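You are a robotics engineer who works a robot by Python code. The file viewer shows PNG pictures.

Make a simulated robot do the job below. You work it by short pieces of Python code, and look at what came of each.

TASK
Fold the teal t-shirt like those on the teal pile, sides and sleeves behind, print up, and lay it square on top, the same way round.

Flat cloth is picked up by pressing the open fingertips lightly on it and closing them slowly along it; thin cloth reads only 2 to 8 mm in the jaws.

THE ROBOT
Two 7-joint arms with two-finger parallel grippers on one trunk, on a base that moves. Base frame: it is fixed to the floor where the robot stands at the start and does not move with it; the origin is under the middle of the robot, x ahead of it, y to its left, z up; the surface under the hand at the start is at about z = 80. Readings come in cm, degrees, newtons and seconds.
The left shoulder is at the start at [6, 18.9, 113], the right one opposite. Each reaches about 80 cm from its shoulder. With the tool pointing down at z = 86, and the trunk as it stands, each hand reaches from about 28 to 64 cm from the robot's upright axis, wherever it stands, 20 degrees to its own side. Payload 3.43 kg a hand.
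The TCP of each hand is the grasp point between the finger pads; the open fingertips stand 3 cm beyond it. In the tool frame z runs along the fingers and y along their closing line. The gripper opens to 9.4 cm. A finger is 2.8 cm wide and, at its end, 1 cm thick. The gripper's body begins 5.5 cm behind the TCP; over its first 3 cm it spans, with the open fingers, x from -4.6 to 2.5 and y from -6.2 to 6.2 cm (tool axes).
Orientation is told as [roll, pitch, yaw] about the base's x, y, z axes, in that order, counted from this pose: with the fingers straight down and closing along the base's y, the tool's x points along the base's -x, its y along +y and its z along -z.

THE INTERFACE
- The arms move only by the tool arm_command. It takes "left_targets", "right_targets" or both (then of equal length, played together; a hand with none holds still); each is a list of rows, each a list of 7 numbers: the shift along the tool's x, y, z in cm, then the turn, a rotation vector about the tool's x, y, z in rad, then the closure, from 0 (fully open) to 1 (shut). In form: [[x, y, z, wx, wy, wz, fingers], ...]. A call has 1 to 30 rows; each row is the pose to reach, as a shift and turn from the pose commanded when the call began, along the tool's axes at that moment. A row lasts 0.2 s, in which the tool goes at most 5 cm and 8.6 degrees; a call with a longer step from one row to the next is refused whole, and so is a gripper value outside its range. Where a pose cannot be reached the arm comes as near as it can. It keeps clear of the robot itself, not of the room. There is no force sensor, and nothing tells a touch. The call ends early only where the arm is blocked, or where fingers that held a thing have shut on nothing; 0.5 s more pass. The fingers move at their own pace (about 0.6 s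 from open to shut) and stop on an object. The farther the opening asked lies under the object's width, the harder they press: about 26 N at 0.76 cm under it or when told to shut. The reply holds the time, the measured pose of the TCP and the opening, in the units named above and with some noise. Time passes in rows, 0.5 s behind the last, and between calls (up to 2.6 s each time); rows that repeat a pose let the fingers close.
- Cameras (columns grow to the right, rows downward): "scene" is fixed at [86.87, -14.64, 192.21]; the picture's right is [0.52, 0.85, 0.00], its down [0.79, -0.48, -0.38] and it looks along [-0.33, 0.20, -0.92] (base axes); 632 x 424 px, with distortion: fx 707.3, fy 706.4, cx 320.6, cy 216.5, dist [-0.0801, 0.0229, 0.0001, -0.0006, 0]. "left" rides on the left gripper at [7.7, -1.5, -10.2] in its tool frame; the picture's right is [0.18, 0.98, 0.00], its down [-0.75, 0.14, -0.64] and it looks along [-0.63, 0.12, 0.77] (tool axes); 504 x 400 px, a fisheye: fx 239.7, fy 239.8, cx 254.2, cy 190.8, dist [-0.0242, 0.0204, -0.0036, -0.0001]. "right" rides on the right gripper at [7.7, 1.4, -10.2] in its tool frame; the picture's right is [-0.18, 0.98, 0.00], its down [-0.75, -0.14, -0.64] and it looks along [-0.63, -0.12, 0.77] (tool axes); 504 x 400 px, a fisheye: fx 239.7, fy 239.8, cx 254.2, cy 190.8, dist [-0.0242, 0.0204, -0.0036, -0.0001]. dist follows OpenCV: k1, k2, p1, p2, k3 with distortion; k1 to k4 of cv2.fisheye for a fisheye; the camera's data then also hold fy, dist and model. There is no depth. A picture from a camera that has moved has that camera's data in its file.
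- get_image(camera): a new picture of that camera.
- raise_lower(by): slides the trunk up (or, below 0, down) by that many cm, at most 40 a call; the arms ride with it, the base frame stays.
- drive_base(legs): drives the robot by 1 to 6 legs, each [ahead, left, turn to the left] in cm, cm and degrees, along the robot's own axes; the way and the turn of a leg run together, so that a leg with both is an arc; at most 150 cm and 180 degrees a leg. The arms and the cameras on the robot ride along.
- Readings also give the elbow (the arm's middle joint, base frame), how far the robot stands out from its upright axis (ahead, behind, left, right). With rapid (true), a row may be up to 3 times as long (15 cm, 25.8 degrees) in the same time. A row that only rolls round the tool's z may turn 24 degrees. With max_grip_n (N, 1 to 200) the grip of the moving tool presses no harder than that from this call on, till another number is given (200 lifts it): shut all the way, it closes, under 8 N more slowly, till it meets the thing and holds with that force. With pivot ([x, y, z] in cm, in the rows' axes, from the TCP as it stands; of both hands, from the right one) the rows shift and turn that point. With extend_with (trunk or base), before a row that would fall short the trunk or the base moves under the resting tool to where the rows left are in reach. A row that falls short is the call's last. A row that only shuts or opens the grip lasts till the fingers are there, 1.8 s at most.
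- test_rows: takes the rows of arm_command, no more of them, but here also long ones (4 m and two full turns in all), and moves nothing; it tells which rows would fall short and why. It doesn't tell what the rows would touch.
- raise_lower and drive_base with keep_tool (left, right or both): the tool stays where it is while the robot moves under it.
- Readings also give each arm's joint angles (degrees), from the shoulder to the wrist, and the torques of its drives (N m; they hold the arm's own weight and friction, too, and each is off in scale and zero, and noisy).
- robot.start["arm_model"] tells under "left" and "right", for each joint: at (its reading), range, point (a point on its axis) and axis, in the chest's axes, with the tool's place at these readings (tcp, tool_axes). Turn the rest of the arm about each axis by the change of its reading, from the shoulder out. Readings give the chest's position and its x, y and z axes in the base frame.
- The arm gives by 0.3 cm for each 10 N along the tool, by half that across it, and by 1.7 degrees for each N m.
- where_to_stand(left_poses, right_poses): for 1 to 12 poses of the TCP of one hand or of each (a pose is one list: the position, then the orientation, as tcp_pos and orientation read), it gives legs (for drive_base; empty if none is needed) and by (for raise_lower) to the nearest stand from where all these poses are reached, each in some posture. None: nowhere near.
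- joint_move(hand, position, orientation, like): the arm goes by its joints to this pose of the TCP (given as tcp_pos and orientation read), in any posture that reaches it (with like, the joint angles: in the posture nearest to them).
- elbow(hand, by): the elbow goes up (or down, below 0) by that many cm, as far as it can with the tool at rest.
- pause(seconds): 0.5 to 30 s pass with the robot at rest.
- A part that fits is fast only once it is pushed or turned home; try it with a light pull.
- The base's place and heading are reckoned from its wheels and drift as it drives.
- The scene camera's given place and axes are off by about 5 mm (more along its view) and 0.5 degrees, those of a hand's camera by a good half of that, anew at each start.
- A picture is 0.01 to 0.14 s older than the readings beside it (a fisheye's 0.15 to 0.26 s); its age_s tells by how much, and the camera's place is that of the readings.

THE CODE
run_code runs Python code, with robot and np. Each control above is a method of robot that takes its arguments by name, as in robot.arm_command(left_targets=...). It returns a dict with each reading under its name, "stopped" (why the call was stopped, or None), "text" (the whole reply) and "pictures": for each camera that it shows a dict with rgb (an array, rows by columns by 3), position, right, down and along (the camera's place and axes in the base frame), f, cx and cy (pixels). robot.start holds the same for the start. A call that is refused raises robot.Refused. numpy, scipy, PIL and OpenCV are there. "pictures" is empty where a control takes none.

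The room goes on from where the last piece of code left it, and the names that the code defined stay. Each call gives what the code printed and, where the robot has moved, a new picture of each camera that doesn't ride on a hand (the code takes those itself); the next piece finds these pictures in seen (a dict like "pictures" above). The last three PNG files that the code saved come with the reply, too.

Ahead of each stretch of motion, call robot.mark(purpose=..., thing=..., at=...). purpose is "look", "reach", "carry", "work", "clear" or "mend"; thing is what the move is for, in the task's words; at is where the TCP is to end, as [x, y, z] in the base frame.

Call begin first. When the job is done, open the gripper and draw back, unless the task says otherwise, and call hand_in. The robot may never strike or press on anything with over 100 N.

Request:
begin()

```text
The code runs in /workdir/runs/start0.
time_s: 0.0
left_tcp_pos: [46.63, 20.56, 106.81]
left_orientation: [0.3, 0.2, 0.0]
left_width: 9.39
left_joint angles: [2.1, 19.9, 10.1, 94.7, -0.4, 55.4, -1.9]
left_joint torques: [-0.75, -11.69, -8.3, -5.87, -0.02, 0.03, 0.03]
left_elbow: [22.29, 19.49, 140.0]
right_tcp_pos: [40.37, -9.37, 104.42]
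right_orientation: [0.3, -0.4, 0.0]
right_width: 9.39
right_joint angles: [-15.4, 11.3, 15.4, 107.0, 0.2, 45.7, 15.3]
right_joint torques: [0.43, -9.93, -6.67, -4.83, 0.0, 0.08, 0.01]
right_elbow: [18.89, -15.3, 141.2]
trunk travel left (down, up): [-70.2, 28.8]
robot x, y, heading: [0.09, 0.37, -0.2]
stands out: [51.0, 23.0, 26.0, 27.0]
chest position: [0.16, 0.04, 113.0]
chest axes: [[1.0, 0.0, -0.0015], [0.0, 1.0, -0.0003], [0.0015, 0.0003, 1.0]]
at 0 s; pictures: scene
```

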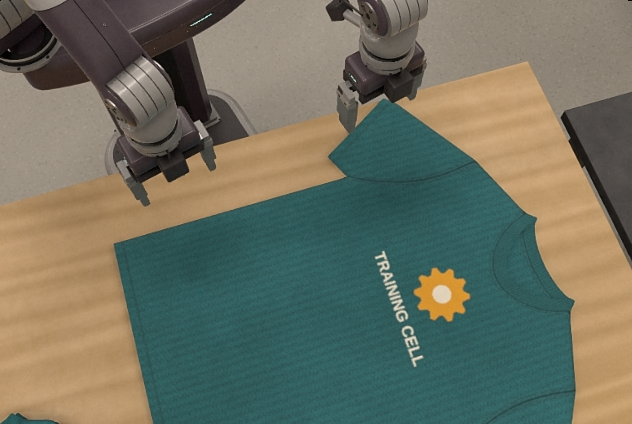

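```python
import numpy as np, cv2, json
from PIL import Image
print(robot.start.keys())
for k,v in robot.start.items():
    if k not in('pictures',): print(k, v)
P={}
for c in ['scene','left','right']:
    r=robot.get_image(camera=c)
    p=r['pictures'][c]; P[c]=p
    print(c,{k:v for k,v in p.items() if k!='rgb'})
    im=Image.fromarray(p['rgb']); im.resize((im.width*2,im.height*2),Image.LANCZOS).save(c+'.png')
```

```text
dict_keys(['stopped', 'text', 'time_s', 'left_tcp_pos', 'left_orientation', 'left_width', 'left_joint angles', 'left_joint torques', 'left_elbow', 'right_tcp_pos', 'right_orientation', 'right_width', 'right_joint angles', 'right_joint torques', 'right_elbow', 'trunk travel left (down, up)', 'robot x, y, heading', 'stands out', 'chest position', 'chest axes', 'pictures', 'arm_model'])
stopped None
text time_s: 0.0
left_tcp_pos: [46.63, 20.56, 106.81]
left_orientation: [0.3, 0.2, 0.0]
left_width: 9.39
left_joint angles: [2.1, 19.9, 10.1, 94.7, -0.4, 55.4, -1.9]
left_joint torques: [-0.75, -11.69, -8.3, -5.87, -0.02, 0.03, 0.03]
left_elbow: [22.29, 19.49, 140.0]
right_tcp_pos: [40.37, -9.37, 104.42]
right_orientation: [0.3, -0.4, 0.0]
right_width: 9.39
right_joint angles: [-15.4, 11.3, 15.4, 107.0, 0.2, 45.7, 15.3]
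right_joint torques: [0.43, -9.93, -6.67, -4.83, 0.0, 0.08, 0.01]
right_elbow: [18.89, -15.3, 141.2]
trunk travel left (down, up): [-70.2, 28.8]
robot x, y, heading: [0.09, 0.37, -0.2]
stands out: [51.0, 23.0, 26.0, 27.0]
chest position: [0.16, 0.04, 113.0]
chest axes: [[1.0, 0.0, -0.0015], [0.0, 1.0, -0.0003], [0.0015, 0.0003, 1.0]]
time_s 0.0
left_tcp_pos [46.63, 20.56, 106.81]
left_orientation [0.3, 0.2, 0.0]
left_width 9.39
left_joint angles [2.1, 19.9, 10.1, 94.7, -0.4, 55.4, -1.9]
left_joint torques [-0.75, -11.69, -8.3, -5.87, -0.02, 0.03, 0.03]
left_elbow [22.29, 19.49, 140.0]
right_tcp_pos [40.37, -9.37, 104.42]
right_orientation [0.3, -0.4, 0.0]
right_width 9.39
right_joint angles [-15.4, 11.3, 15.4, 107.0, 0.2, 45.7, 15.3]
right_joint torques [0.43, -9.93, -6.67, -4.83, 0.0, 0.08, 0.01]
right_elbow [18.89, -15.3, 141.2]
trunk travel left (down, up) [-70.2, 28.8]
robot x, y, heading [0.09, 0.37, -0.2]
stands out [51.0, 23.0, 26.0, 27.0]
chest position [0.16, 0.04, 113.0]
chest axes [[1.0, 0.0, -0.0015], [0.0, 1.0, -0.0003], [0.0015, 0.0003, 1.0]]
arm_model {'left': {'at': [2.13, 19.9, 10.12, 94.7, -0.45, 55.42, -1.87], 'range': [[-129.0, 129.0], [-18.0, 155.0], [-26.0, 95.0], [2.0, 147.0], [-164.0, 164.0], [-115.0, 55.0], [-172.0, 172.0]], 'point': [[5.84, 18.85, -9.95], [5.83, 18.85, 0.05], [11.21, 19.05, 14.99], [22.12, 19.45, 27.02], [31.21, 19.79, 24.95], [46.33, 20.35, 14.5], [46.33, 20.4, 7.5]], 'axis': [[-0.0015, -0.0003, 1.0], [-0.0372, 0.9993, 0.0002], [-0.0372, 0.9993, 0.0002], [-0.0372, 0.9993, 0.0002], [-0.8222, -0.0307, 0.5683], [-0.0327, 0.9994, 0.0067], [0.0011, -0.0067, 1.0]], 'slides': [False, False, False, False, False, False, False], 'tcp': [46.31, 20.49, -6.0], 'tool_axes': [[-1.0, -0.0001, 0.0011], [0.0, 1.0, 0.0067], [-0.0011, 0.0067, -1.0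]]}, 'right': {'at': [-15.43, 11.34, 15.37, 107.02, 0.2, 45.75, 15.27], 'range': [[-129.0, 129.0], [-18.0, 155.0], [-26.0, 95.0], [2.0, 147.0], [-164.0, 164.0], [-115.0, 55.0], [-172.0, 172.0]], 'point': [[5.84, -18.91, -9.96], [5.83, -18.92, 0.04], [8.82, -18.09, 15.61], [18.66, -15.37, 28.25], [27.01, -13.07, 24.79], [39.84, -9.53, 12.09], [39.9, -9.49, 5.09]], 'axis': [[0.0015, 0.0003, -1.0], [-0.2661, 0.964, -0.0001], [-0.2661, 0.964, -0.0001], [-0.2661, 0.964, -0.0001], [0.6975, 0.1924, -0.6902], [-0.2637, 0.9646, 0.0024], [0.0095, 0.0051, -0.9999]], 'slides': [False, False, False, False, False, False, False], 'tcp': [40.03, -9.42, -8.41], 'tool_axes': [[-1.0, -0.0003, -0.0095], [-0.0003, 1.0, 0.0051], [0.0095, 0.0051, -0.9999]]}}
scene {'position': array([ 86.87, -14.64, 192.21]), 'right': array([0.5242, 0.8516, 0.    ]), 'down': array([ 0.7865, -0.4841, -0.3835]), 'along': array([-0.3266,  0.2011, -0.9235]), 'f': 707.3, 'cx': 320.6, 'cy': 216.5, 'fy': 706.4, 'dist': array([-0.0801,  0.0229,  0.0001, -0.0006,  0.    ]), 'model': 'radial', 'age_s': 0.109}
left {'position': array([ 38.98,  19.01, 116.97]), 'right': array([-0.1834,  0.983 ,  0.0058]), 'down': array([0.7555, 0.1372, 0.6407]), 'along': array([ 0.629 ,  0.122 , -0.7678]), 'f': 239.7, 'cx': 254.2, 'cy': 190.8, 'fy': 239.8, 'dist': array([-0.0242,  0.0204, -0.0036, -0.0001]), 'model': 'fisheye', 'age_s': 0.181}
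right {'position': array([ 32.51,  -8.02, 114.5 ]), 'right': array([0.1844, 0.9828, 0.0054]), 'down': array([ 0.7484, -0.144 ,  0.6475]), 'along': array([ 0.637 , -0.1154, -0.7621]), 'f': 239.7, 'cx': 254.2, 'cy': 190.8, 'fy': 239.8, 'dist': array([-0.0242,  0.0204, -0.0036, -0.0001]), 'model': 'fisheye', 'age_s': 0.206}
at 0 s; pictures: scene.png, left.png, right.png
```

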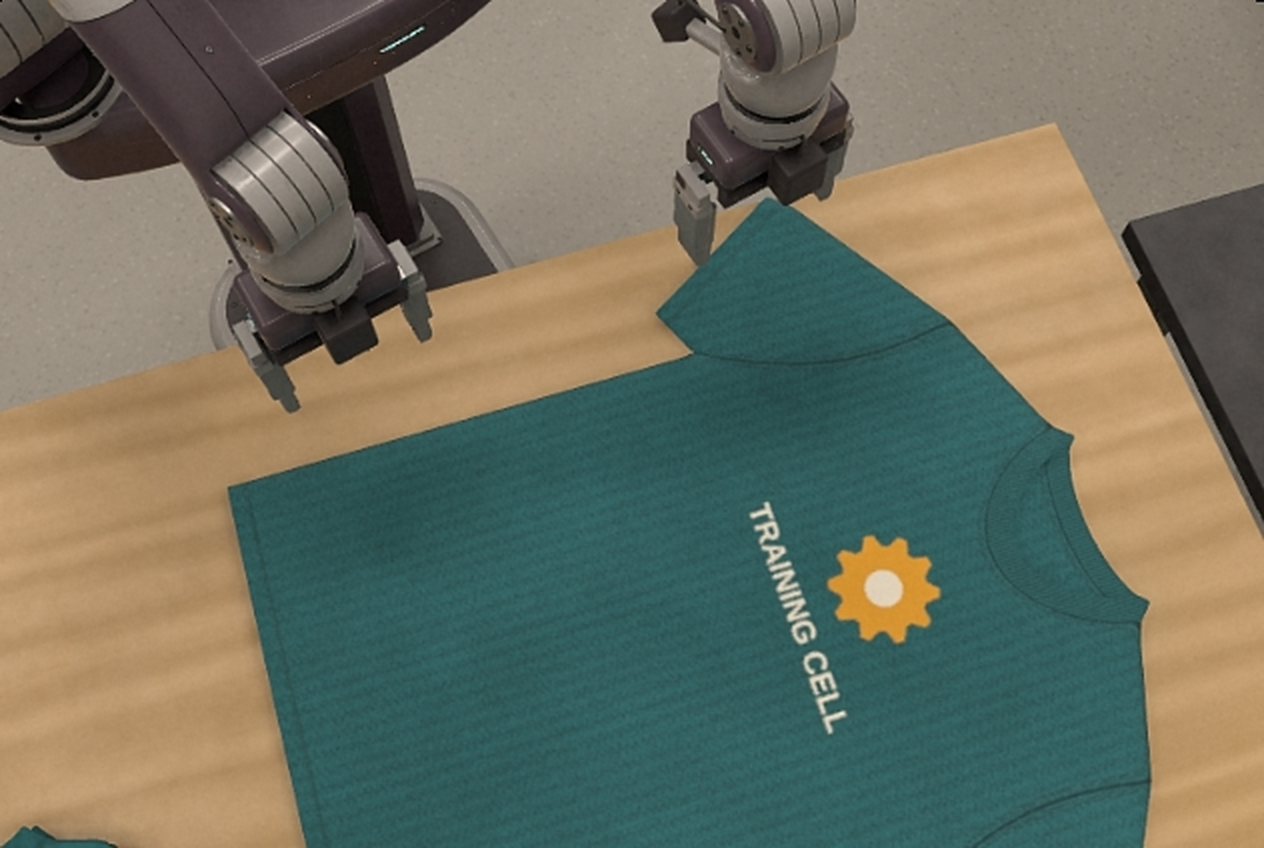

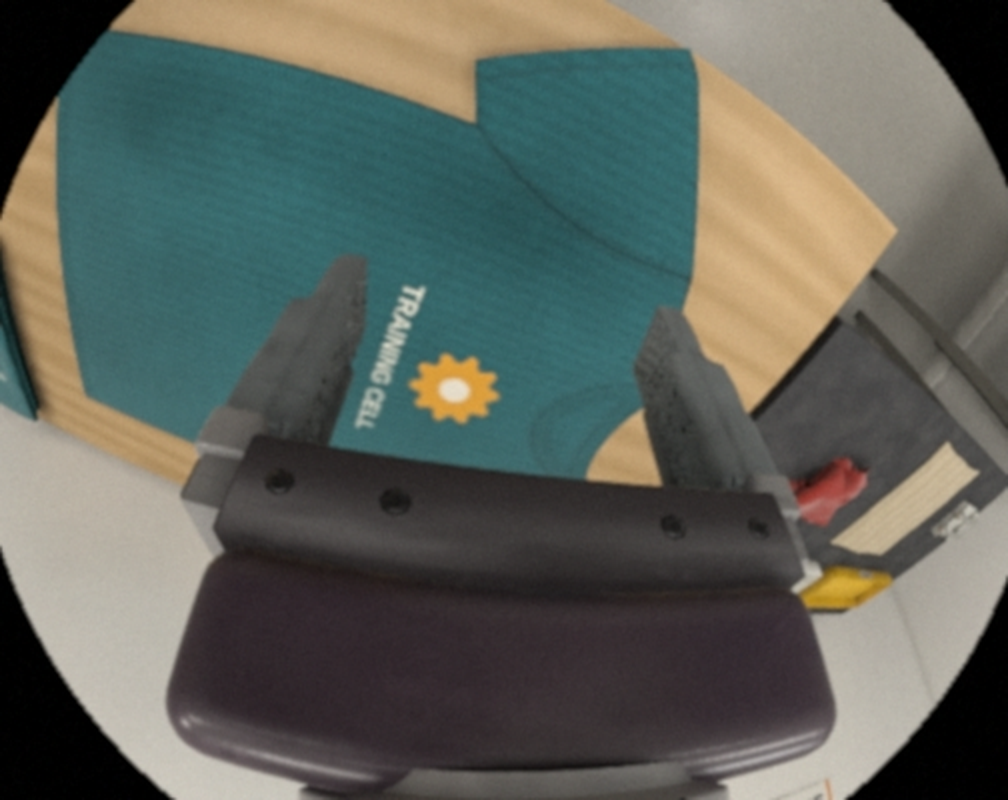

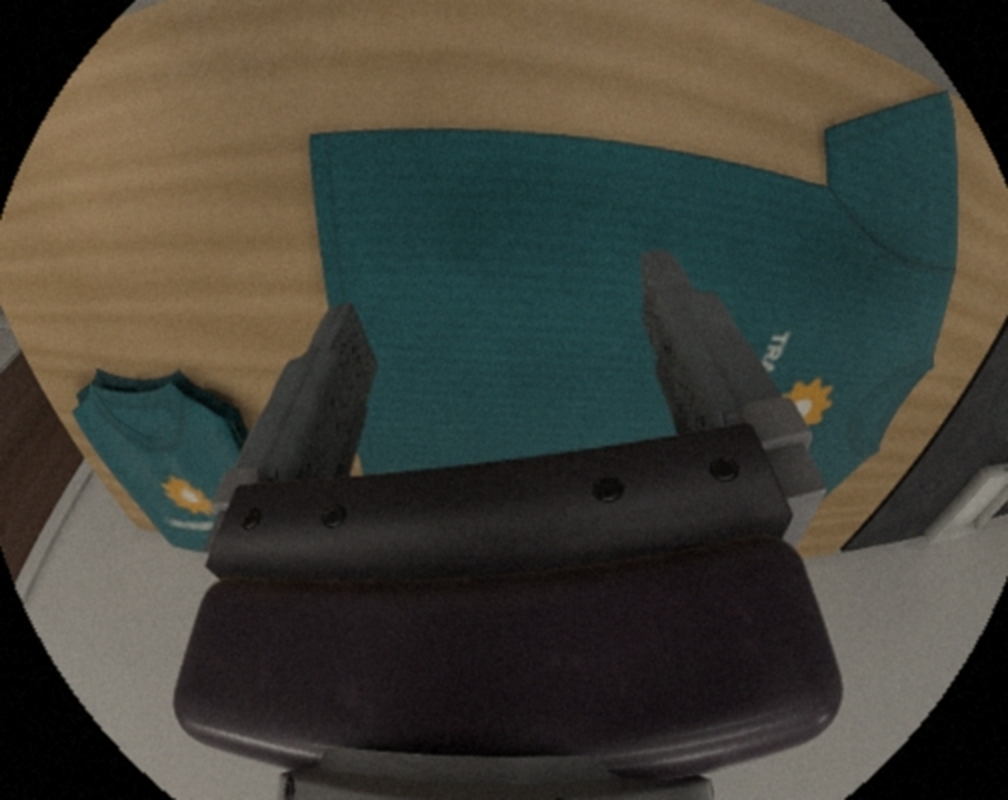

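```python
from scipy.spatial.transform import Rotation as Rot
def proj(p,X):
    X=np.asarray(X,float); sh=X.shape[:-1]; X=X.reshape(-1,3)
    d=X-p['position']; x=d@p['right']; y=d@p['down']; z=d@p['along']
    k=p['dist']
    if p['model']=='fisheye':
        r=np.hypot(x,y); th=np.arctan2(r,z)
        td=th*(1+k[0]*th**2+k[1]*th**4+k[2]*th**6+k[3]*th**8)
        u=p['f']*td*x/np.maximum(r,1e-9)+p['cx']; v=p['fy']*td*y/np.maximum(r,1e-9)+p['cy']
        bad=th>1.35
    else:
        a=x/z;b=y/z;r2=a*a+b*b; s=1+k[0]*r2+k[1]*r2*r2+k[4]*r2**3
        u=p['f']*(a*s+2*k[2]*a*b+k[3]*(r2+2*a*a))+p['cx']; v=p['fy']*(b*s+k[2]*(r2+2*b*b)+2*k[3]*a*b)+p['cy']
        bad=(z<=0)|(r2>1)
    u[bad]=-1e4; v[bad]=-1e4
    return np.stack([u,v],-1).reshape(*sh,2)
def ray(p,uv):
    K=np.array([[p['f'],0,p['cx']],[0,p['fy'],p['cy']],[0,0,1]])
    uv=np.array(uv,float).reshape(-1,1,2)
    if p['model']=='fisheye': n=cv2.fisheye.undistortPoints(uv,K,np.array(p['dist'],float))
    else: n=cv2.undistortPoints(uv,K,np.array(p['dist'],float))
    n=n.reshape(-1,2)
    d=n[:,:1]*p['right']+n[:,1:]*p['down']+p['along']
    return d/np.linalg.norm(d,axis=1,keepdims=True)
def onz(p,uv,z=80):
    d=ray(p,uv); t=(z-p['position'][2])/d[:,2]
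    return p['position']+d*t[:,None]
def tri(obs):
    A=np.zeros((3,3));b=np.zeros(3)
    for p,uv in obs:
        d=ray(p,uv)[0]; M=np.eye(3)-np.outer(d,d); A+=M;b+=M@p['position']
    X=np.linalg.solve(A,b)
    return X,[float(np.linalg.norm(np.cross(X-p['position'],ray(p,uv)[0]))) for p,uv in obs]
def ortho(p,z=80,xr=(15,125),yr=(-85,75),s=7,grid=10,gain=1.0):
    # picture: up = +x, left = +y
    xs=np.arange(xr[1],xr[0],-1/s); ys=np.arange(yr[1],yr[0],-1/s)
    Y,X=np.meshgrid(ys,xs)
    uv=proj(p,np.stack([X,Y,np.full_like(X,z)],-1)).astype(np.float32)
    im=cv2.remap(p['rgb'],uv[...,0],uv[...,1],cv2.INTER_CUBIC)
    im=np.clip(im*gain,0,255).astype(np.uint8)
    if grid:
        ov=im.copy()
        for x in range(int(np.ceil(xr[0]/grid))*grid,int(xr[1]),grid):
            r=int(round((xr[1]-x)*s)); cv2.line(ov,(0,r),(im.shape[1],r),(255,255,255),1); cv2.putText(im,str(x),(2,r-2),0,0.45,(255,255,0),1);cv2.putText(ov,str(x),(2,r-2),0,0.45,(255,255,0),1)
        for y in range(int(np.ceil(yr[0]/grid))*grid,int(yr[1]),grid):
            c=int(round((yr[1]-y)*s)); cv2.line(ov,(c,0),(c,im.shape[0]),(255,255,255),1); cv2.putText(im,str(y),(c+2,12),0,0.45,(255,255,0),1);cv2.putText(ov,str(y),(c+2,12),0,0.45,(255,255,0),1)
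        im=cv2.addWeighted(ov,0.3,im,0.7,0)
    return im
def save(im,n): Image.fromarray(im).save(n+'.png')
S0=P
# triangulate
pts={'hem near':{'scene':(229/2,487/2),'right':(310/2,134/2)},
'sleeve tip':{'scene':(771/2,198/2),'left':(690/2,49/2),'right':(947/2,91/2)},
'sleeve low':{'scene':(656/2,314/2),'left':(476/2,59/2),'right':(825/2,129/2)},
'armpit':{'scene':(694/2,353/2),'left':(476/2,124/2),'right':(828/2,186/2)},
'gear':{'scene':(884/2,588/2),'left':(453/2,390/2),'right':(803/2,408/2)},
'table corner':{'scene':(1056/2,123/2),'left':(897/2,231/2)},
'pile':{'scene':(25/2,828/2),'right':(180/2,372/2)}}
for n,o in pts.items():
    print(n,tri([(P[c],np.array(uv)-0.25) for c,uv in o.items()]))
for c in P: save(ortho(P[c],gain=1.4 if c=='right' else 1),'o'+c)
```

```text
hem near (array([ 34.65218793, -22.20256187,  82.99492966]), [0.3451069964225848, 0.34510699642258746])
sleeve tip (array([34.83335568, 31.59895002, 80.77889466]), [1.051563943769212, 0.4996649124148006, 0.9628106413336955])
sleeve low (array([39.50009745, 16.47953156, 81.12304823]), [0.9038351271250407, 0.7201246257726293, 0.8146759758113374])
armpit (array([44.42611514, 17.25201273, 81.18856536]), [0.8441743242556803, 0.7476503219191064, 0.8783679375609854])
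gear (array([69.94815704, 19.02388233, 81.44697401]), [0.31383410857144506, 0.4189111979895598, 0.5614011226028583])
table corner (array([41.90785884, 58.36358153, 82.32297074]), [0.5253532115271072, 0.5253532115271122])
pile (array([ 51.63771435, -47.69866501,  81.75084615]), [0.8719957891797961, 0.8719957891797715])
at 0 s; pictures: oscene.png, oleft.png, oright.png
```

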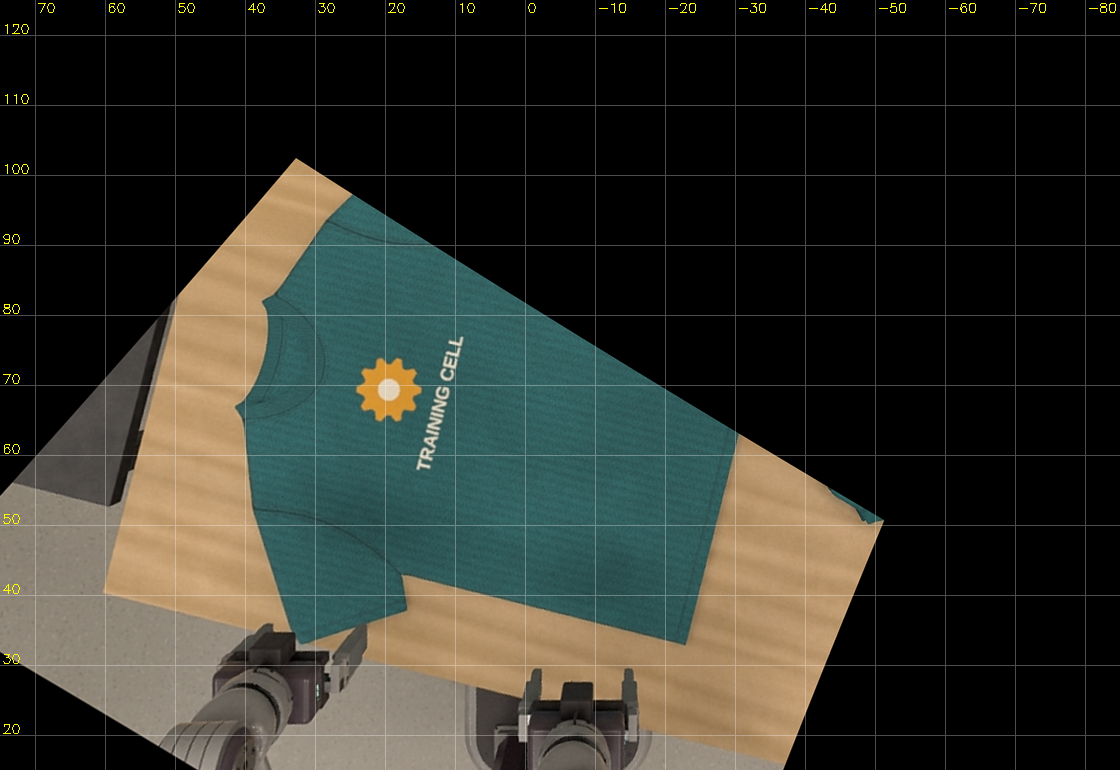

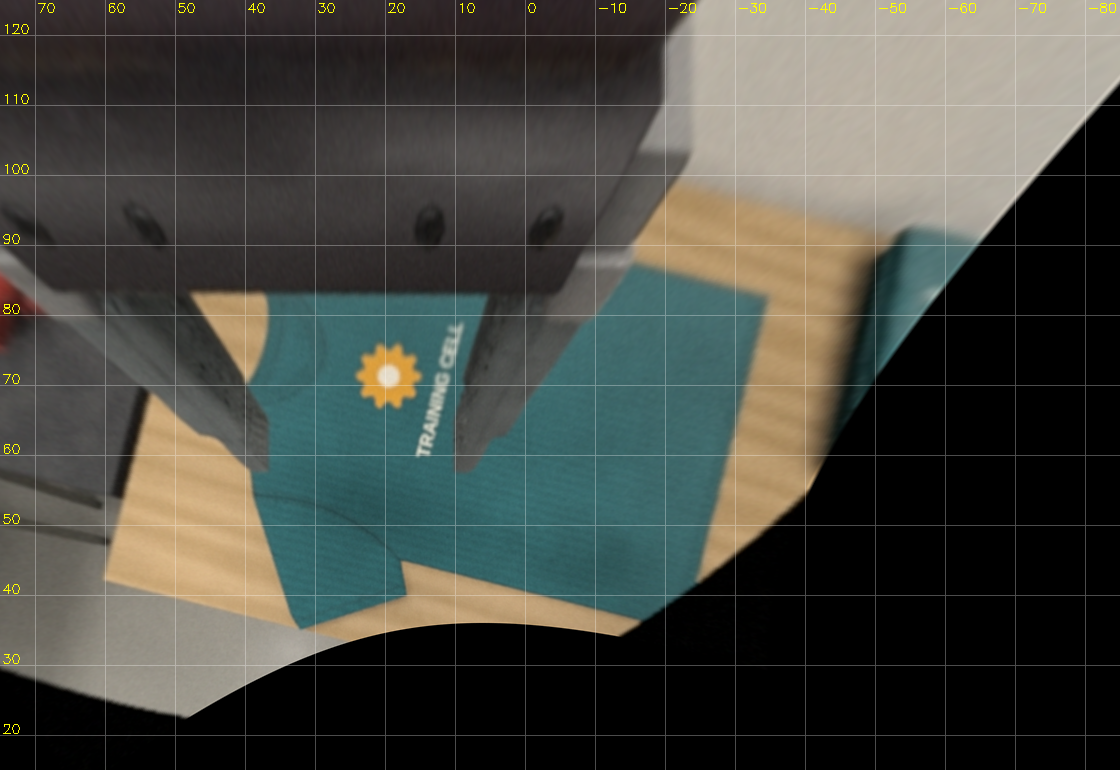

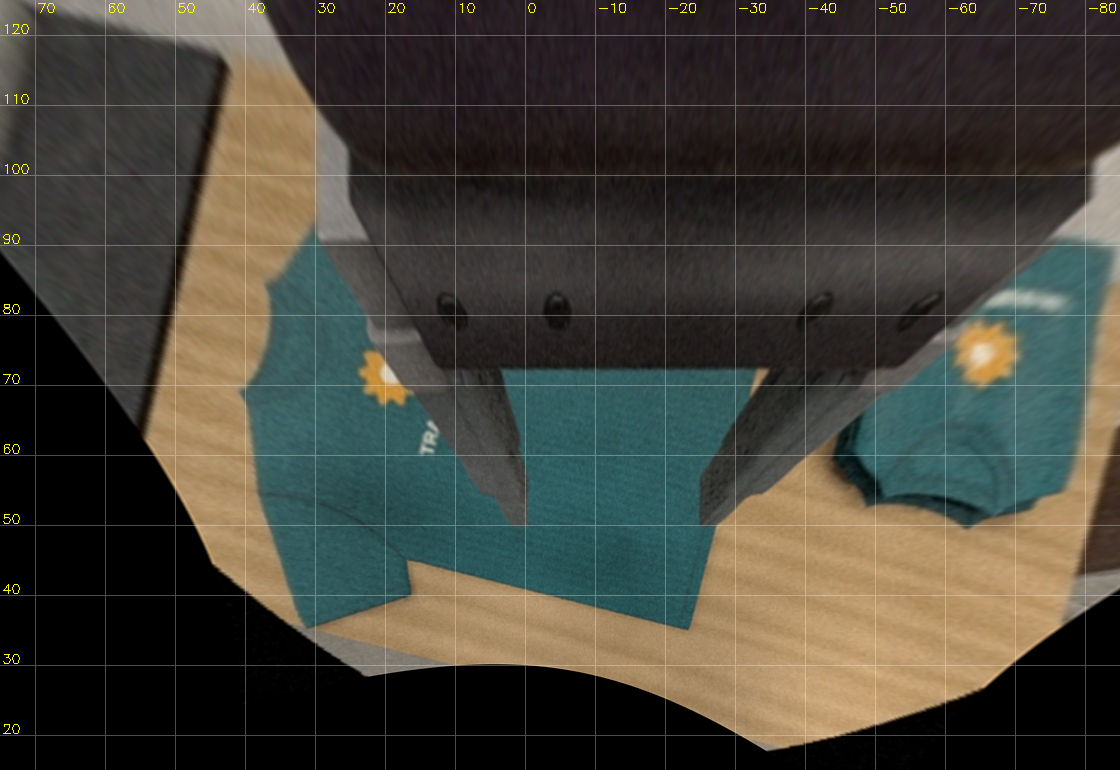

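```python
import time
def grab(c,n=1):
    ps=[robot.get_image(camera=c)['pictures'][c] for _ in range(n)]
    p=dict(ps[-1]); p['rgb']=np.mean([q['rgb'] for q in ps],0).round().astype(np.uint8)
    for k in('position','right','down','along'): p[k]=np.mean([q[k] for q in ps],0)
    return p
t0=time.time()
S0={c:grab(c,5) for c in['scene','left','right']}
print(time.time()-t0)
def crop(p,x0,y0,x1,y1,k=6,gain=1.0,gam=1.0):
    a=p['rgb'][y0:y1,x0:x1].astype(np.float32)
    a=255*(np.clip(a*gain,0,255)/255)**gam
    return cv2.resize(a,None,fx=k,fy=k,interpolation=cv2.INTER_CUBIC).clip(0,255).astype(np.uint8)
save(crop(S0['right'],0,150,160,310,6,1.5,0.9),'a')
save(crop(S0['scene'],0,0,320,200,4,1.3,0.7),'b')
save(crop(S0['scene'],470,190,610,330,7,1.3,0.9),'c')
```

```text
5.89418625831604
at 0 s; pictures: a.png, b.png, c.png
```

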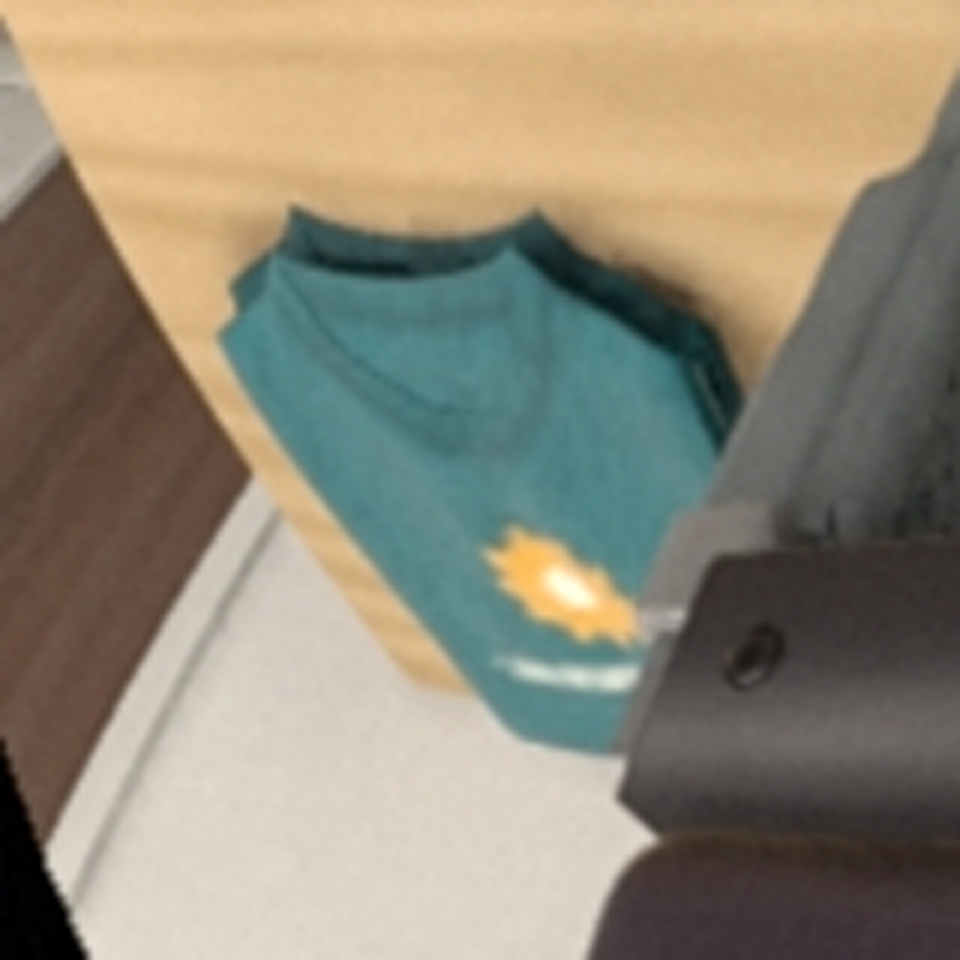

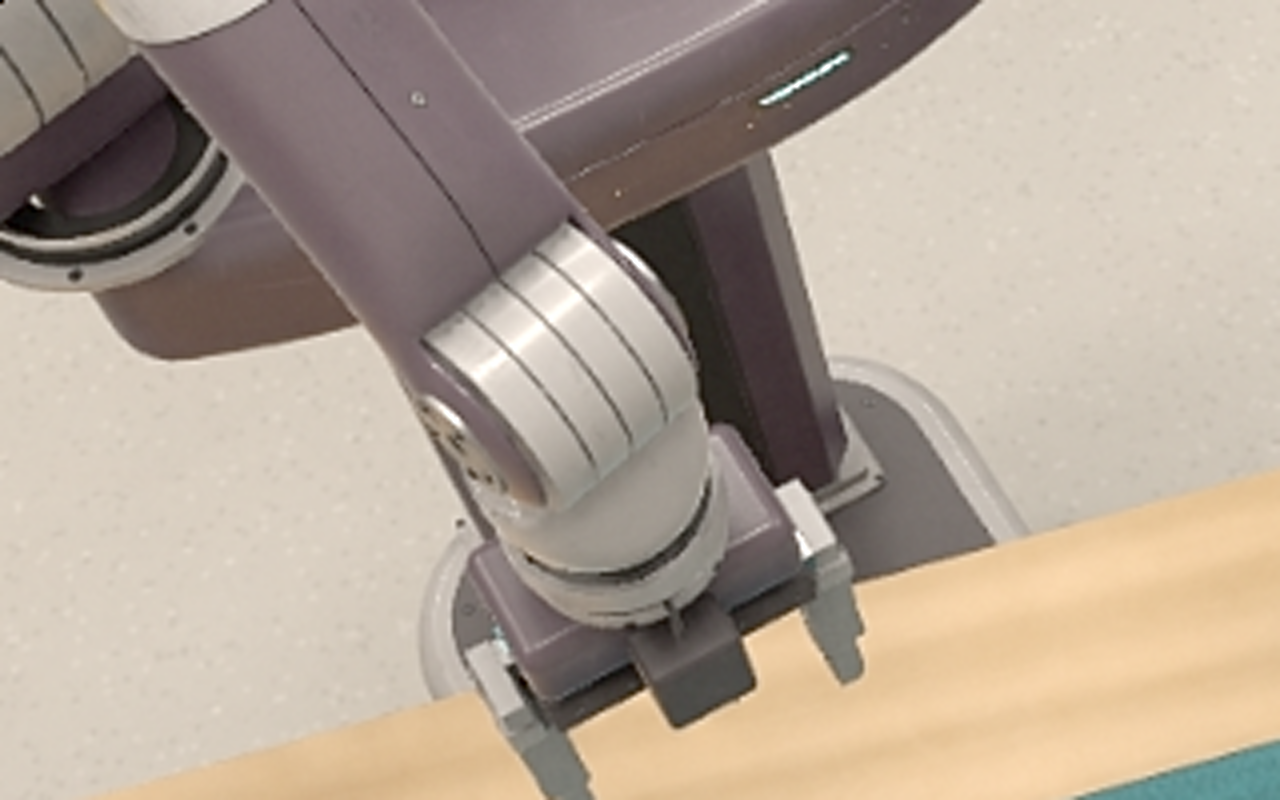

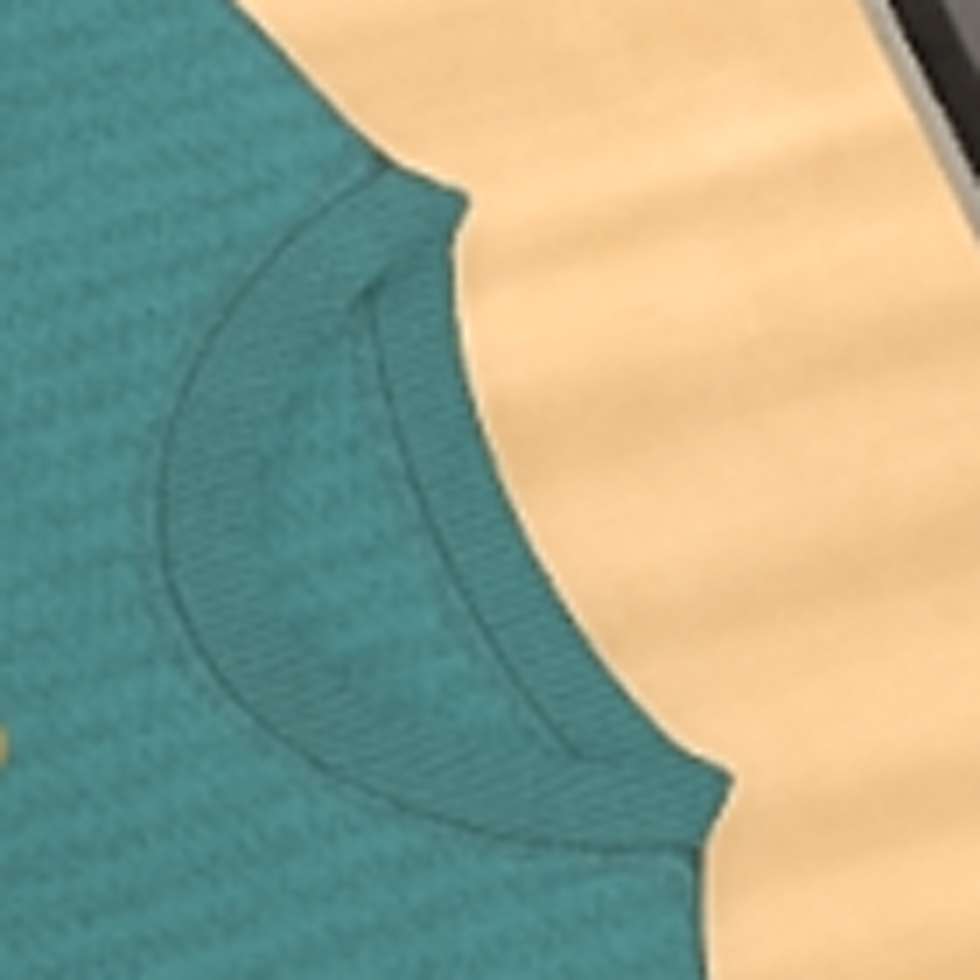

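```python
from scipy.optimize import least_squares
def adj(p,x):
    q=dict(p); R=Rot.from_rotvec(x[3:6]).as_matrix()
    q['position']=p['position']+x[:3]
    for k in('right','down','along'): q[k]=R@p[k]
    return q
obs={'hem near':{'scene':(229,487),'right':(310,134)},
'sleeve tip':{'scene':(771,198),'left':(690,49),'right':(947,91)},
'sleeve low':{'scene':(656,314),'left':(476,59),'right':(825,129)},
'armpit':{'scene':(694,353),'left':(476,124),'right':(828,186)},
'gear':{'scene':(884,588),'left':(453,390),'right':(803,408)},
'shoulder':{'scene':(950,321),'left':(692,279),'right':(955,270)},
'collar1':{'scene':(1074,436),'right':(934,367)},
'collar2':{'scene':(1149,602),'right':(879,451)},
'T':{'scene':(767,503),'left':(423,286),'right':(790,332)},
'corner':{'scene':(1056,123),'left':(897,231)}}
names=list(obs); cams=['scene','left','right']
X0=np.array([onz(S0['scene'],np.array(obs[n]['scene'])/2-.25)[0][:2] for n in names])
def res(x):
    r=[]; cs={c:adj(S0[c],x[6*i:6*i+6]) for i,c in enumerate(cams)}
    z=x[18]; X=x[19:].reshape(-1,2)
    for n,xy in zip(names,X):
        for c,uv in obs[n].items():
            r+=list((proj(cs[c],np.r_[xy,z])-(np.array(uv)/2-.25))/0.7)
    r+=list(x[0:3]/0.6)+list(x[3:6]/0.009)
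    for i in(6,12): r+=list(x[i:i+3]/0.4)+list(x[i+3:i+6]/0.006)
    r.append((z-80.2)/0.7)
    return np.array(r)
sol=least_squares(res,np.r_[np.zeros(18),80,X0.ravel()])
x=sol.x; np.set_printoptions(precision=2,suppress=True,linewidth=160)
for i,c in enumerate(cams): print(c,x[6*i:6*i+3],np.degrees(x[6*i+3:6*i+6]))
print('z',x[18],'cost',sol.cost)
SADJ=x[:6].copy()
C0={c:adj(S0[c],x[6*i:6*i+6]) for i,c in enumerate(cams)}
W=dict(zip(names,x[19:].reshape(-1,2)))
d=W['armpit']-W['hem near']; print('side edge angle',np.degrees(np.arctan2(d[0],d[1])))
e=onz(C0['scene'],[(0,205),(528,61.5)],80); d=e[1]-e[0]; print('table angle',np.degrees(np.arctan2(d[0],d[1])))
TH=-np.arctan2(d[0],d[1])
RT=Rot.from_euler('z',TH).as_matrix()   # table->base
def toT(X): return np.asarray(X)@RT
def toB(X): return np.asarray(X)@RT.T
for n in names: print(n,toT(np.r_[W[n],80]))
def camT(p):
    q=dict(p)
    for k in('position','right','down','along'): q[k]=toT(p[k])
    return q
save(ortho(camT(C0['scene']),80,(15,110),(-75,75),8),'a')
save(ortho(camT(C0['right']),84.5,(40,110),(-75,-5),12,gain=1.5),'b')
save(ortho(camT(C0['left']),80,(15,110),(-75,75),8),'c')
print('pile low collar scene',toT(onz(C0['scene'],[(12,413.5),(16,413),(58,422)],82)))
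for z in (80,82,84,86):
    print(z,toT(onz(C0['right'],np.array([(292,205),(538,208),(272,248),(512,244),(218,335),(680,358),(520,738),(565,587)])/6+[0,150]-0.42,z))[:,:2].tolist())
print('col',onz(C0['scene'],np.array([(838,480),(885,480),(840,355),(420,630),(1030,535)])/4,20))
```

```text
scene [ 0.42  0.11 -0.09] [-0.13 -0.46 -0.09]
left [-0.09 -0.24 -0.02] [-0.05  0.11  0.01]
right [-0.09  0.2   0.06] [ 0.27  0.5  -0.03]
z 80.18591964033716 cost 9.469149311238164
side edge angle 14.115960868420963
table angle 14.37424186327408
hem near [ 39.19 -13.43  80.  ]
sleeve tip [26.01 39.57 80.  ]
sleeve low [34.34 26.05 80.  ]
armpit [39.   28.07 80.  ]
gear [63.85 36.3  80.  ]
shoulder [42.81 50.73 80.  ]
collar1 [56.18 56.83 80.  ]
collar2 [71.65 56.82 80.  ]
T [53.94 29.54 80.  ]
corner [26.08 68.42 80.  ]
pile low collar scene [[ 62.71 -33.81  82.  ]
 [ 62.81 -33.2   82.  ]
 [ 66.   -27.14  82.  ]]
80 [[62.73302186008556, -48.04662794714728], [62.28317045750174, -33.51022818712613], [65.20432168679633, -51.06609328696885], [64.11226737557489, -35.668469183443904], [71.12481651995772, -59.574433794029055], [69.45851248440007, -29.518505986042044], [105.34910688359626, -57.4439193946763], [86.80860398162544, -43.848558533893474]]
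82 [[61.03222812057239, -45.23909420969934], [60.60840921156196, -31.543902749040534], [63.36051606272015, -48.083825822777875], [62.3316579462319, -33.57724829200679], [68.93839721765261, -56.09979636433783], [67.36852068870681, -27.783177899414532], [101.18215886930163, -54.09257290526145], [83.71457809199495, -41.28396327433747]]
84 [[59.33143438105921, -42.4315604722514], [58.9336479656222, -29.577577310954933], [61.516710438643976, -45.10155835858693], [60.55104851688892, -31.486027400569686], [66.75197791534747, -52.625158934646585], [65.27852889301353, -26.047849812787003], [97.01521085500701, -50.74122641584661], [80.62055220236446, -38.719368014781466]]
86 [[57.63064064154603, -39.624026734803465], [57.25888671968244, -27.611251872869317], [59.67290481456779, -42.119290894395974], [58.77043908754593, -29.394806509132575], [64.56555861304234, -49.15052150495536], [63.18853709732027, -24.31252172615949], [92.8482628407124, -47.389879926431774], [77.526526312734, -36.15477275522547]]
col [[-12.94  11.44  20.  ]
 [-11.21  14.23  20.  ]
 [-21.89  16.39  20.  ]
 [-17.76 -18.53  20.  ]
 [ -2.09  20.68  20.  ]]
at 0 s; pictures: a.png, b.png, c.png
```

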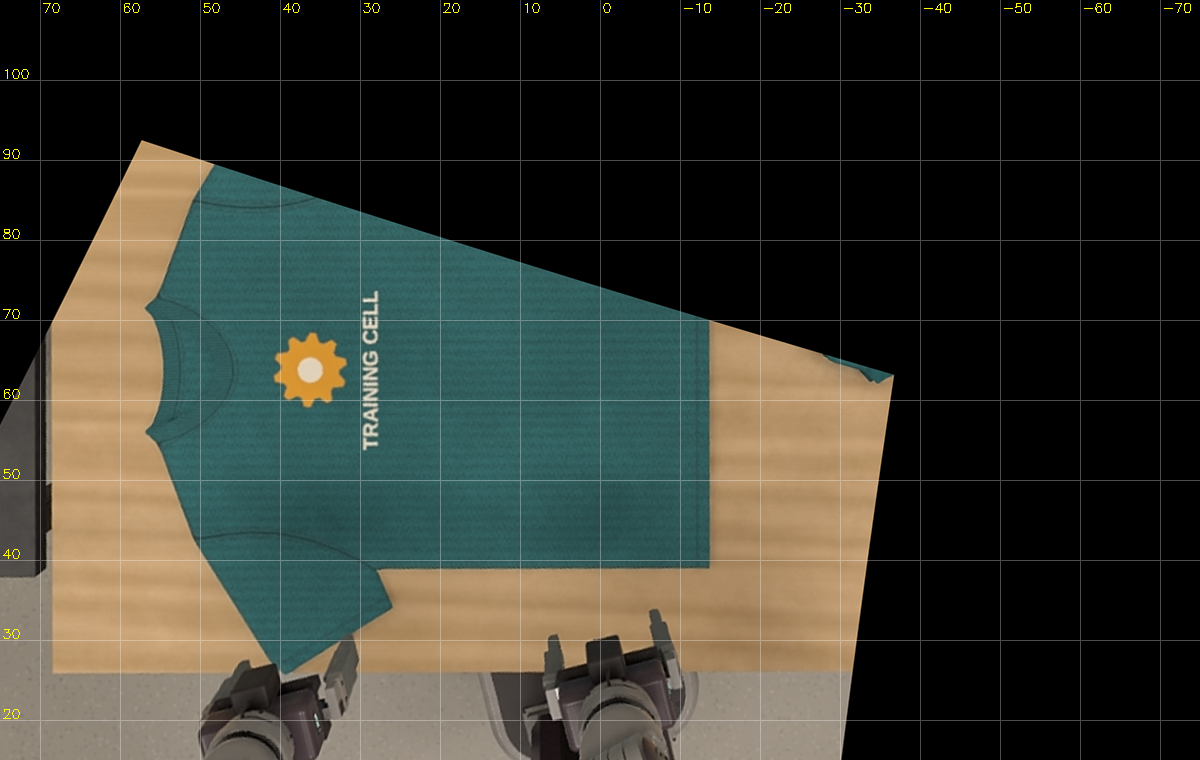

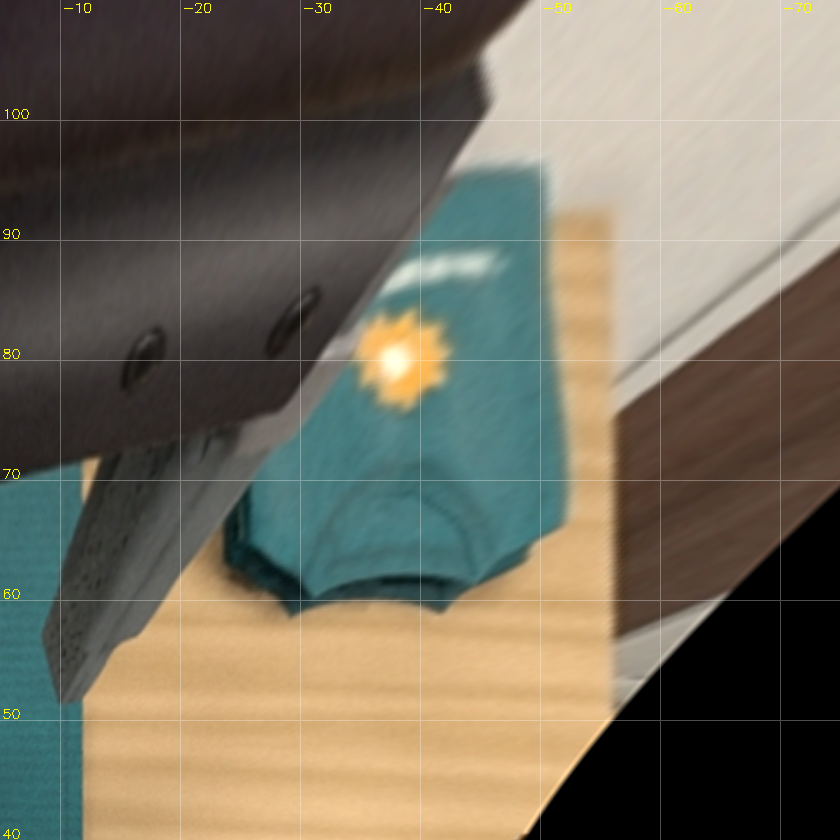

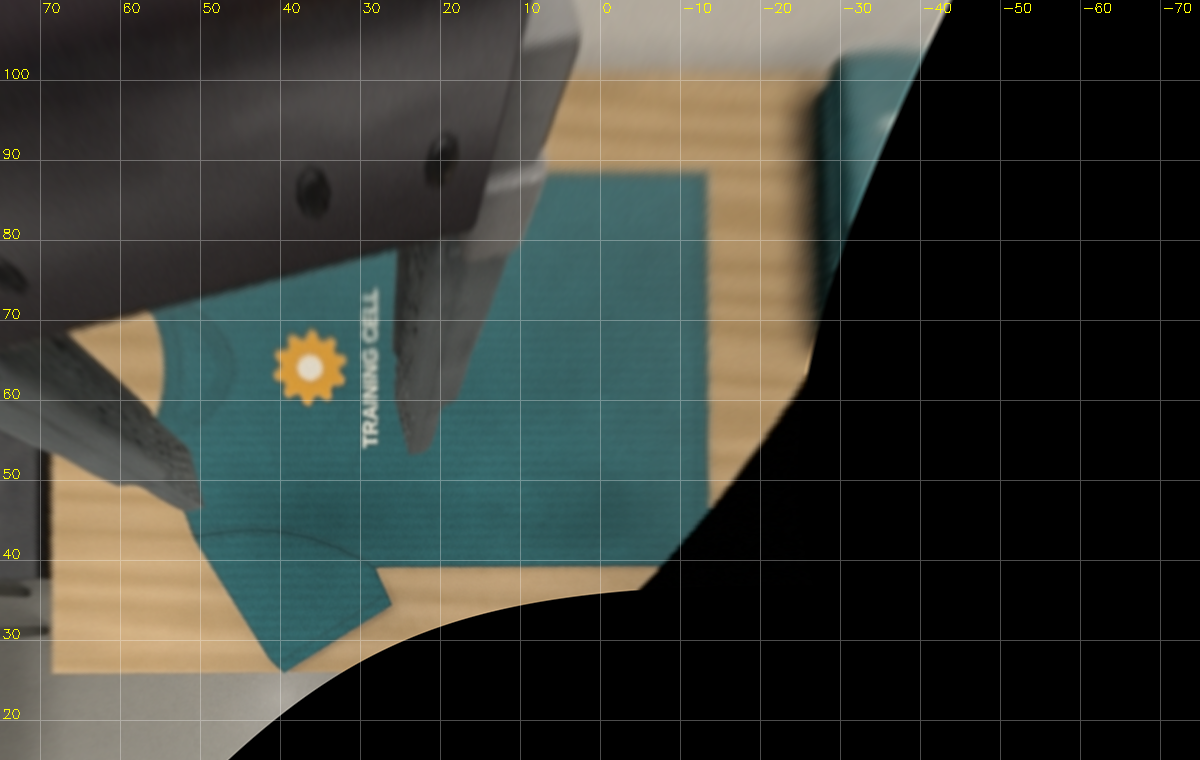

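```python
import shutil,os
print(shutil.which('gcc'),shutil.which('cc'),shutil.which('g++'),shutil.which('clang'),os.cpu_count())
for m in('numba','torch','jax','matplotlib','cffi'):
    try: __import__(m); print(m,'ok')
    except Exception as e: print(m,'no')
thd=np.degrees(TH); print(thd)
def ws(L,R):
    f=lambda ps:[list(map(float,toB(p[:3])))+[p[3],p[4],p[5]+thd] for p in ps]
    try:
        r=robot.where_to_stand(left_poses=f(L),right_poses=f(R)); print(r['text'])
    except Exception as e: print('ERR',e)
ws([[50,50,83,0,0,-90],[78,50,83,0,0,-90]],[[50,-11.5,83,0,0,90],[78,-11.5,83,0,0,90]])
ws([[96,-28.5,88,0,0,-90]],[[96,-52.5,88,0,0,90]])
ws([[88,-28.5,88,0,0,-90]],[[88,-52.5,88,0,0,90]])
```

```text
None None None None 2
numba no
torch no
jax no
matplotlib no
cffi no
-14.37424186327408
legs: [[30.0, 7.5, 0.0], [0.0, 0.0, -15.0]]
by: -10.0
legs: [[45.0, -90.0, 0.0], [0.0, 0.0, 15.0]]
by: 0.0
legs: [[37.5, -90.0, 0.0], [0.0, 0.0, 15.0]]
by: 0.0
at 0 s; pictures: scene
```

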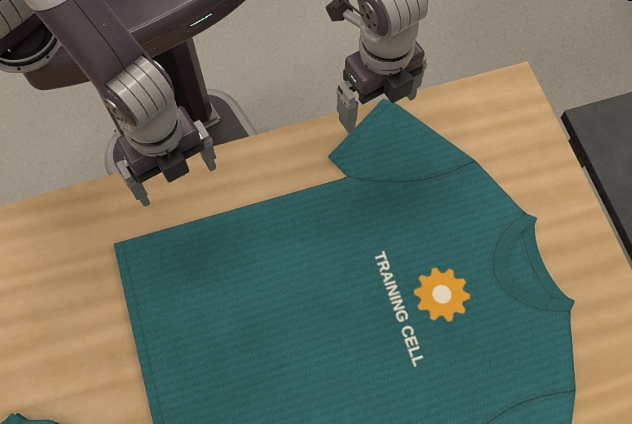

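```python
AM=robot.start['arm_model']
R0=np.diag([-1.,1,-1])
def Rof(o): return Rot.from_euler('xyz',o,degrees=True).as_matrix()@R0
def oof(R): return Rot.from_matrix(R@R0.T).as_euler('xyz',degrees=True)
def fk(h,q,pts=False):
    m=AM[h]; R=np.eye(3); t=np.zeros(3); J=[]
    for i in range(7):
        ax=np.array(m['axis'][i]); ax=ax/np.linalg.norm(ax); p=np.array(m['point'][i])
        J.append((R@p+t,R@ax))
        Ri=Rot.from_rotvec(ax*np.radians(q[i]-m['at'][i])).as_matrix()
        t=t+R@(p-Ri@p); R=R@Ri
    X=R@np.array(m['tcp'])+t; Rt=R@np.array(m['tool_axes']).T
    return (X,Rt,J) if pts else (X,Rt)
def ik(h,X,R,q0=None,it=80):
    m=AM[h]; lo,hi=np.array(m['range']).T; q=np.array(m['at'] if q0 is None else q0,float).clip(lo+.5,hi-.5)
    for _ in range(it):
        x,r,J=fk(h,q,True); e=np.r_[X-x,20*Rot.from_matrix(R@r.T).as_rotvec()]
        if np.linalg.norm(e)<0.02: break
        Jm=np.array([np.r_[np.cross(a,x-p),20*a] for p,a in J]).T
        free=np.ones(7,bool)
        for _ in range(4):
            Jf=Jm*free; dq=np.degrees(Jf.T@np.linalg.solve(Jf@Jf.T+2*np.eye(6),e))
            b=((q>=hi-.51)&(dq>0))|((q<=lo+.51)&(dq<0))
            if not b.any(): break
            free&=~b
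        q=(q+dq*min(1,12/np.abs(dq).max())).clip(lo+.5,hi-.5)
    x,r=fk(h,q)
    return q,np.linalg.norm(X-x),np.degrees(Rot.from_matrix(R@r.T).magnitude())
def Rz(d): return Rot.from_euler('z',d,degrees=True).as_matrix()
def Ry(d): return Rot.from_euler('y',d,degrees=True).as_matrix()
def Rx(d): return Rot.from_euler('x',d,degrees=True).as_matrix()
def RH(yaw,fwd=0,side=0): return Rx(side)@Ry(-fwd)@Rz(yaw)@R0   # fwd>0: fingers lean away from the robot
for lat in(12,31):
  for ch in(103,113,123,133):
    out=[]
    for fwd in(-45,-30,-15,0,15,30,45):
        ok=[];q=None
        for xx in range(16,86,2):
            q,e,a=ik('left',np.array([xx,lat,83.5-ch]),RH(-90,fwd),q,40)
            if e<.1 and a<.5: ok.append(xx)
        out.append((fwd,(min(ok),max(ok)) if ok else None))
    print(lat,ch,out)
def ws2(L,R):
    f=lambda ps:[list(map(float,toB(p[0])))+list(map(float,oof(RT@p[1]))) for p in ps]
    r=robot.where_to_stand(left_poses=f(L),right_poses=f(R))
    lg=r.get('legs'); 
    if lg: print(toT(np.r_[lg[0][:2],0])[:2],sum(l[2] for l in lg)-thd,r['by'])
    else: print(r['text'])
for a,fw in((96,15),(96,30),(96,45),(84,0),(80,0),(76,0)):
    print(a,fw,end=': '); ws2([((a,-28.5,88),RH(-90,fw))],[((a,-52.5,88),RH(90,fw))])
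```

```text
12 103 [(-45, (16, 22)), (-30, (16, 32)), (-15, (16, 46)), (0, (16, 58)), (15, (20, 68)), (30, (22, 74)), (45, (16, 78))]
12 113 [(-45, (16, 28)), (-30, (16, 40)), (-15, (16, 50)), (0, (16, 60)), (15, (16, 68)), (30, (16, 74)), (45, (16, 76))]
12 123 [(-45, (16, 30)), (-30, (16, 42)), (-15, (16, 52)), (0, (16, 60)), (15, (16, 52)), (30, (16, 70)), (45, (16, 72))]
12 133 [(-45, (16, 28)), (-30, (16, 40)), (-15, (16, 50)), (0, (16, 56)), (15, (16, 52)), (30, (16, 64)), (45, (16, 66))]
31 103 [(-45, (16, 20)), (-30, (16, 32)), (-15, (16, 44)), (0, (16, 56)), (15, (16, 50)), (30, (16, 68)), (45, (16, 78))]
31 113 [(-45, (16, 28)), (-30, (16, 38)), (-15, (16, 50)), (0, (16, 60)), (15, (16, 54)), (30, (16, 70)), (45, (16, 76))]
31 123 [(-45, (16, 30)), (-30, (16, 40)), (-15, (16, 50)), (0, (16, 60)), (15, (16, 56)), (30, (16, 68)), (45, (16, 72))]
31 133 [(-45, (16, 28)), (-30, (16, 38)), (-15, (16, 48)), (0, (16, 56)), (15, (16, 56)), (30, (16, 64)), (45, (16, 66))]
96 15: [ 58.67 -77.87] 29.37424186327408 0.0
96 30: [ 58.67 -77.87] 29.37424186327408 0.0
96 45: [ 31.11 -30.74] -0.6257581367259206 -10.0
84 0: [ 31.11 -30.74] -0.6257581367259206 0.0
80 0: [ 31.11 -30.74] -0.6257581367259206 0.0
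76 0: [ 31.11 -30.74] -0.6257581367259206 0.0
at 0 s; pictures: scene
```

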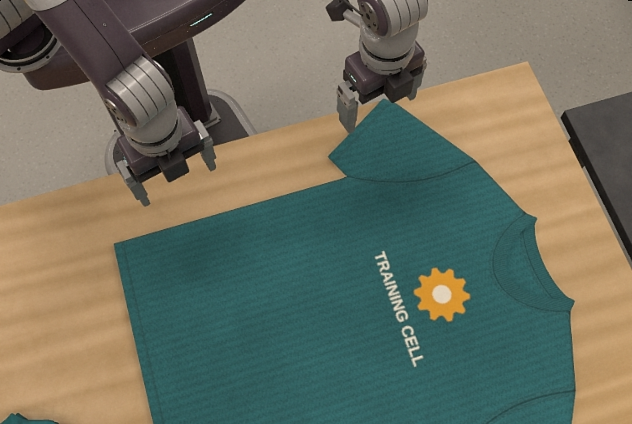

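```python
tgt=toB([20,19.5,0]); leg=Rz(-thd/2)@tgt/np.sinc(TH/2/np.pi)
print(leg)
robot.mark(purpose='reach',thing='teal t-shirt',at=[float(v) for v in toB([49.7,-11.5,83.3])])
t0=time.time()
r=robot.drive_base(legs=[[float(leg[0]),float(leg[1]),float(thd)]]); print(r['text'],time.time()-t0)
S1={c:grab(c,3) for c in['scene','left','right']}
S1['scene']=adj(S1['scene'],SADJ)
save(ortho(camT(S1['left']),80,(15,110),(-75,75),8),'a')
save(ortho(camT(S1['right']),80,(15,110),(-75,75),8,gain=1.5),'b')
save(crop(S1['right'],0,0,504,400,2,1.5),'c')
```

```text
[22.34 16.89  0.  ]
time_s: 2.4
left_tcp_pos: [74.37, 22.48, 106.72]
left_orientation: [0.3, 0.4, -14.2]
left_width: 9.39
left_joint angles: [2.1, 20.0, 10.1, 94.6, -0.4, 55.5, -1.9]
left_joint torques: [-0.84, -12.31, -8.26, -5.72, 0.01, -0.02, 0.03]
left_elbow: [50.49, 27.4, 139.9]
right_tcp_pos: [60.93, -4.99, 104.4]
right_orientation: [0.2, -0.3, -14.2]
right_width: 9.39
right_joint angles: [-15.4, 11.4, 15.3, 107.0, 0.2, 45.9, 15.3]
right_joint torques: [0.26, -10.67, -6.63, -4.51, -0.01, 0.0, 0.02]
right_elbow: [38.59, -5.49, 141.2]
trunk travel left (down, up): [-70.2, 28.8]
robot x, y, heading: [23.9, 13.6, -14.2]
stands out: [51.0, 26.0, 26.0, 27.0]
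chest position: [24.28, 14.0, 112.98]
chest axes: [[0.9693, -0.2458, -0.0024], [0.2458, 0.9693, -0.0007], [0.0025, 0.0001, 1.0]] 0.4734928607940674
at 2 s; pictures: scene, a.png, b.png, c.png
```

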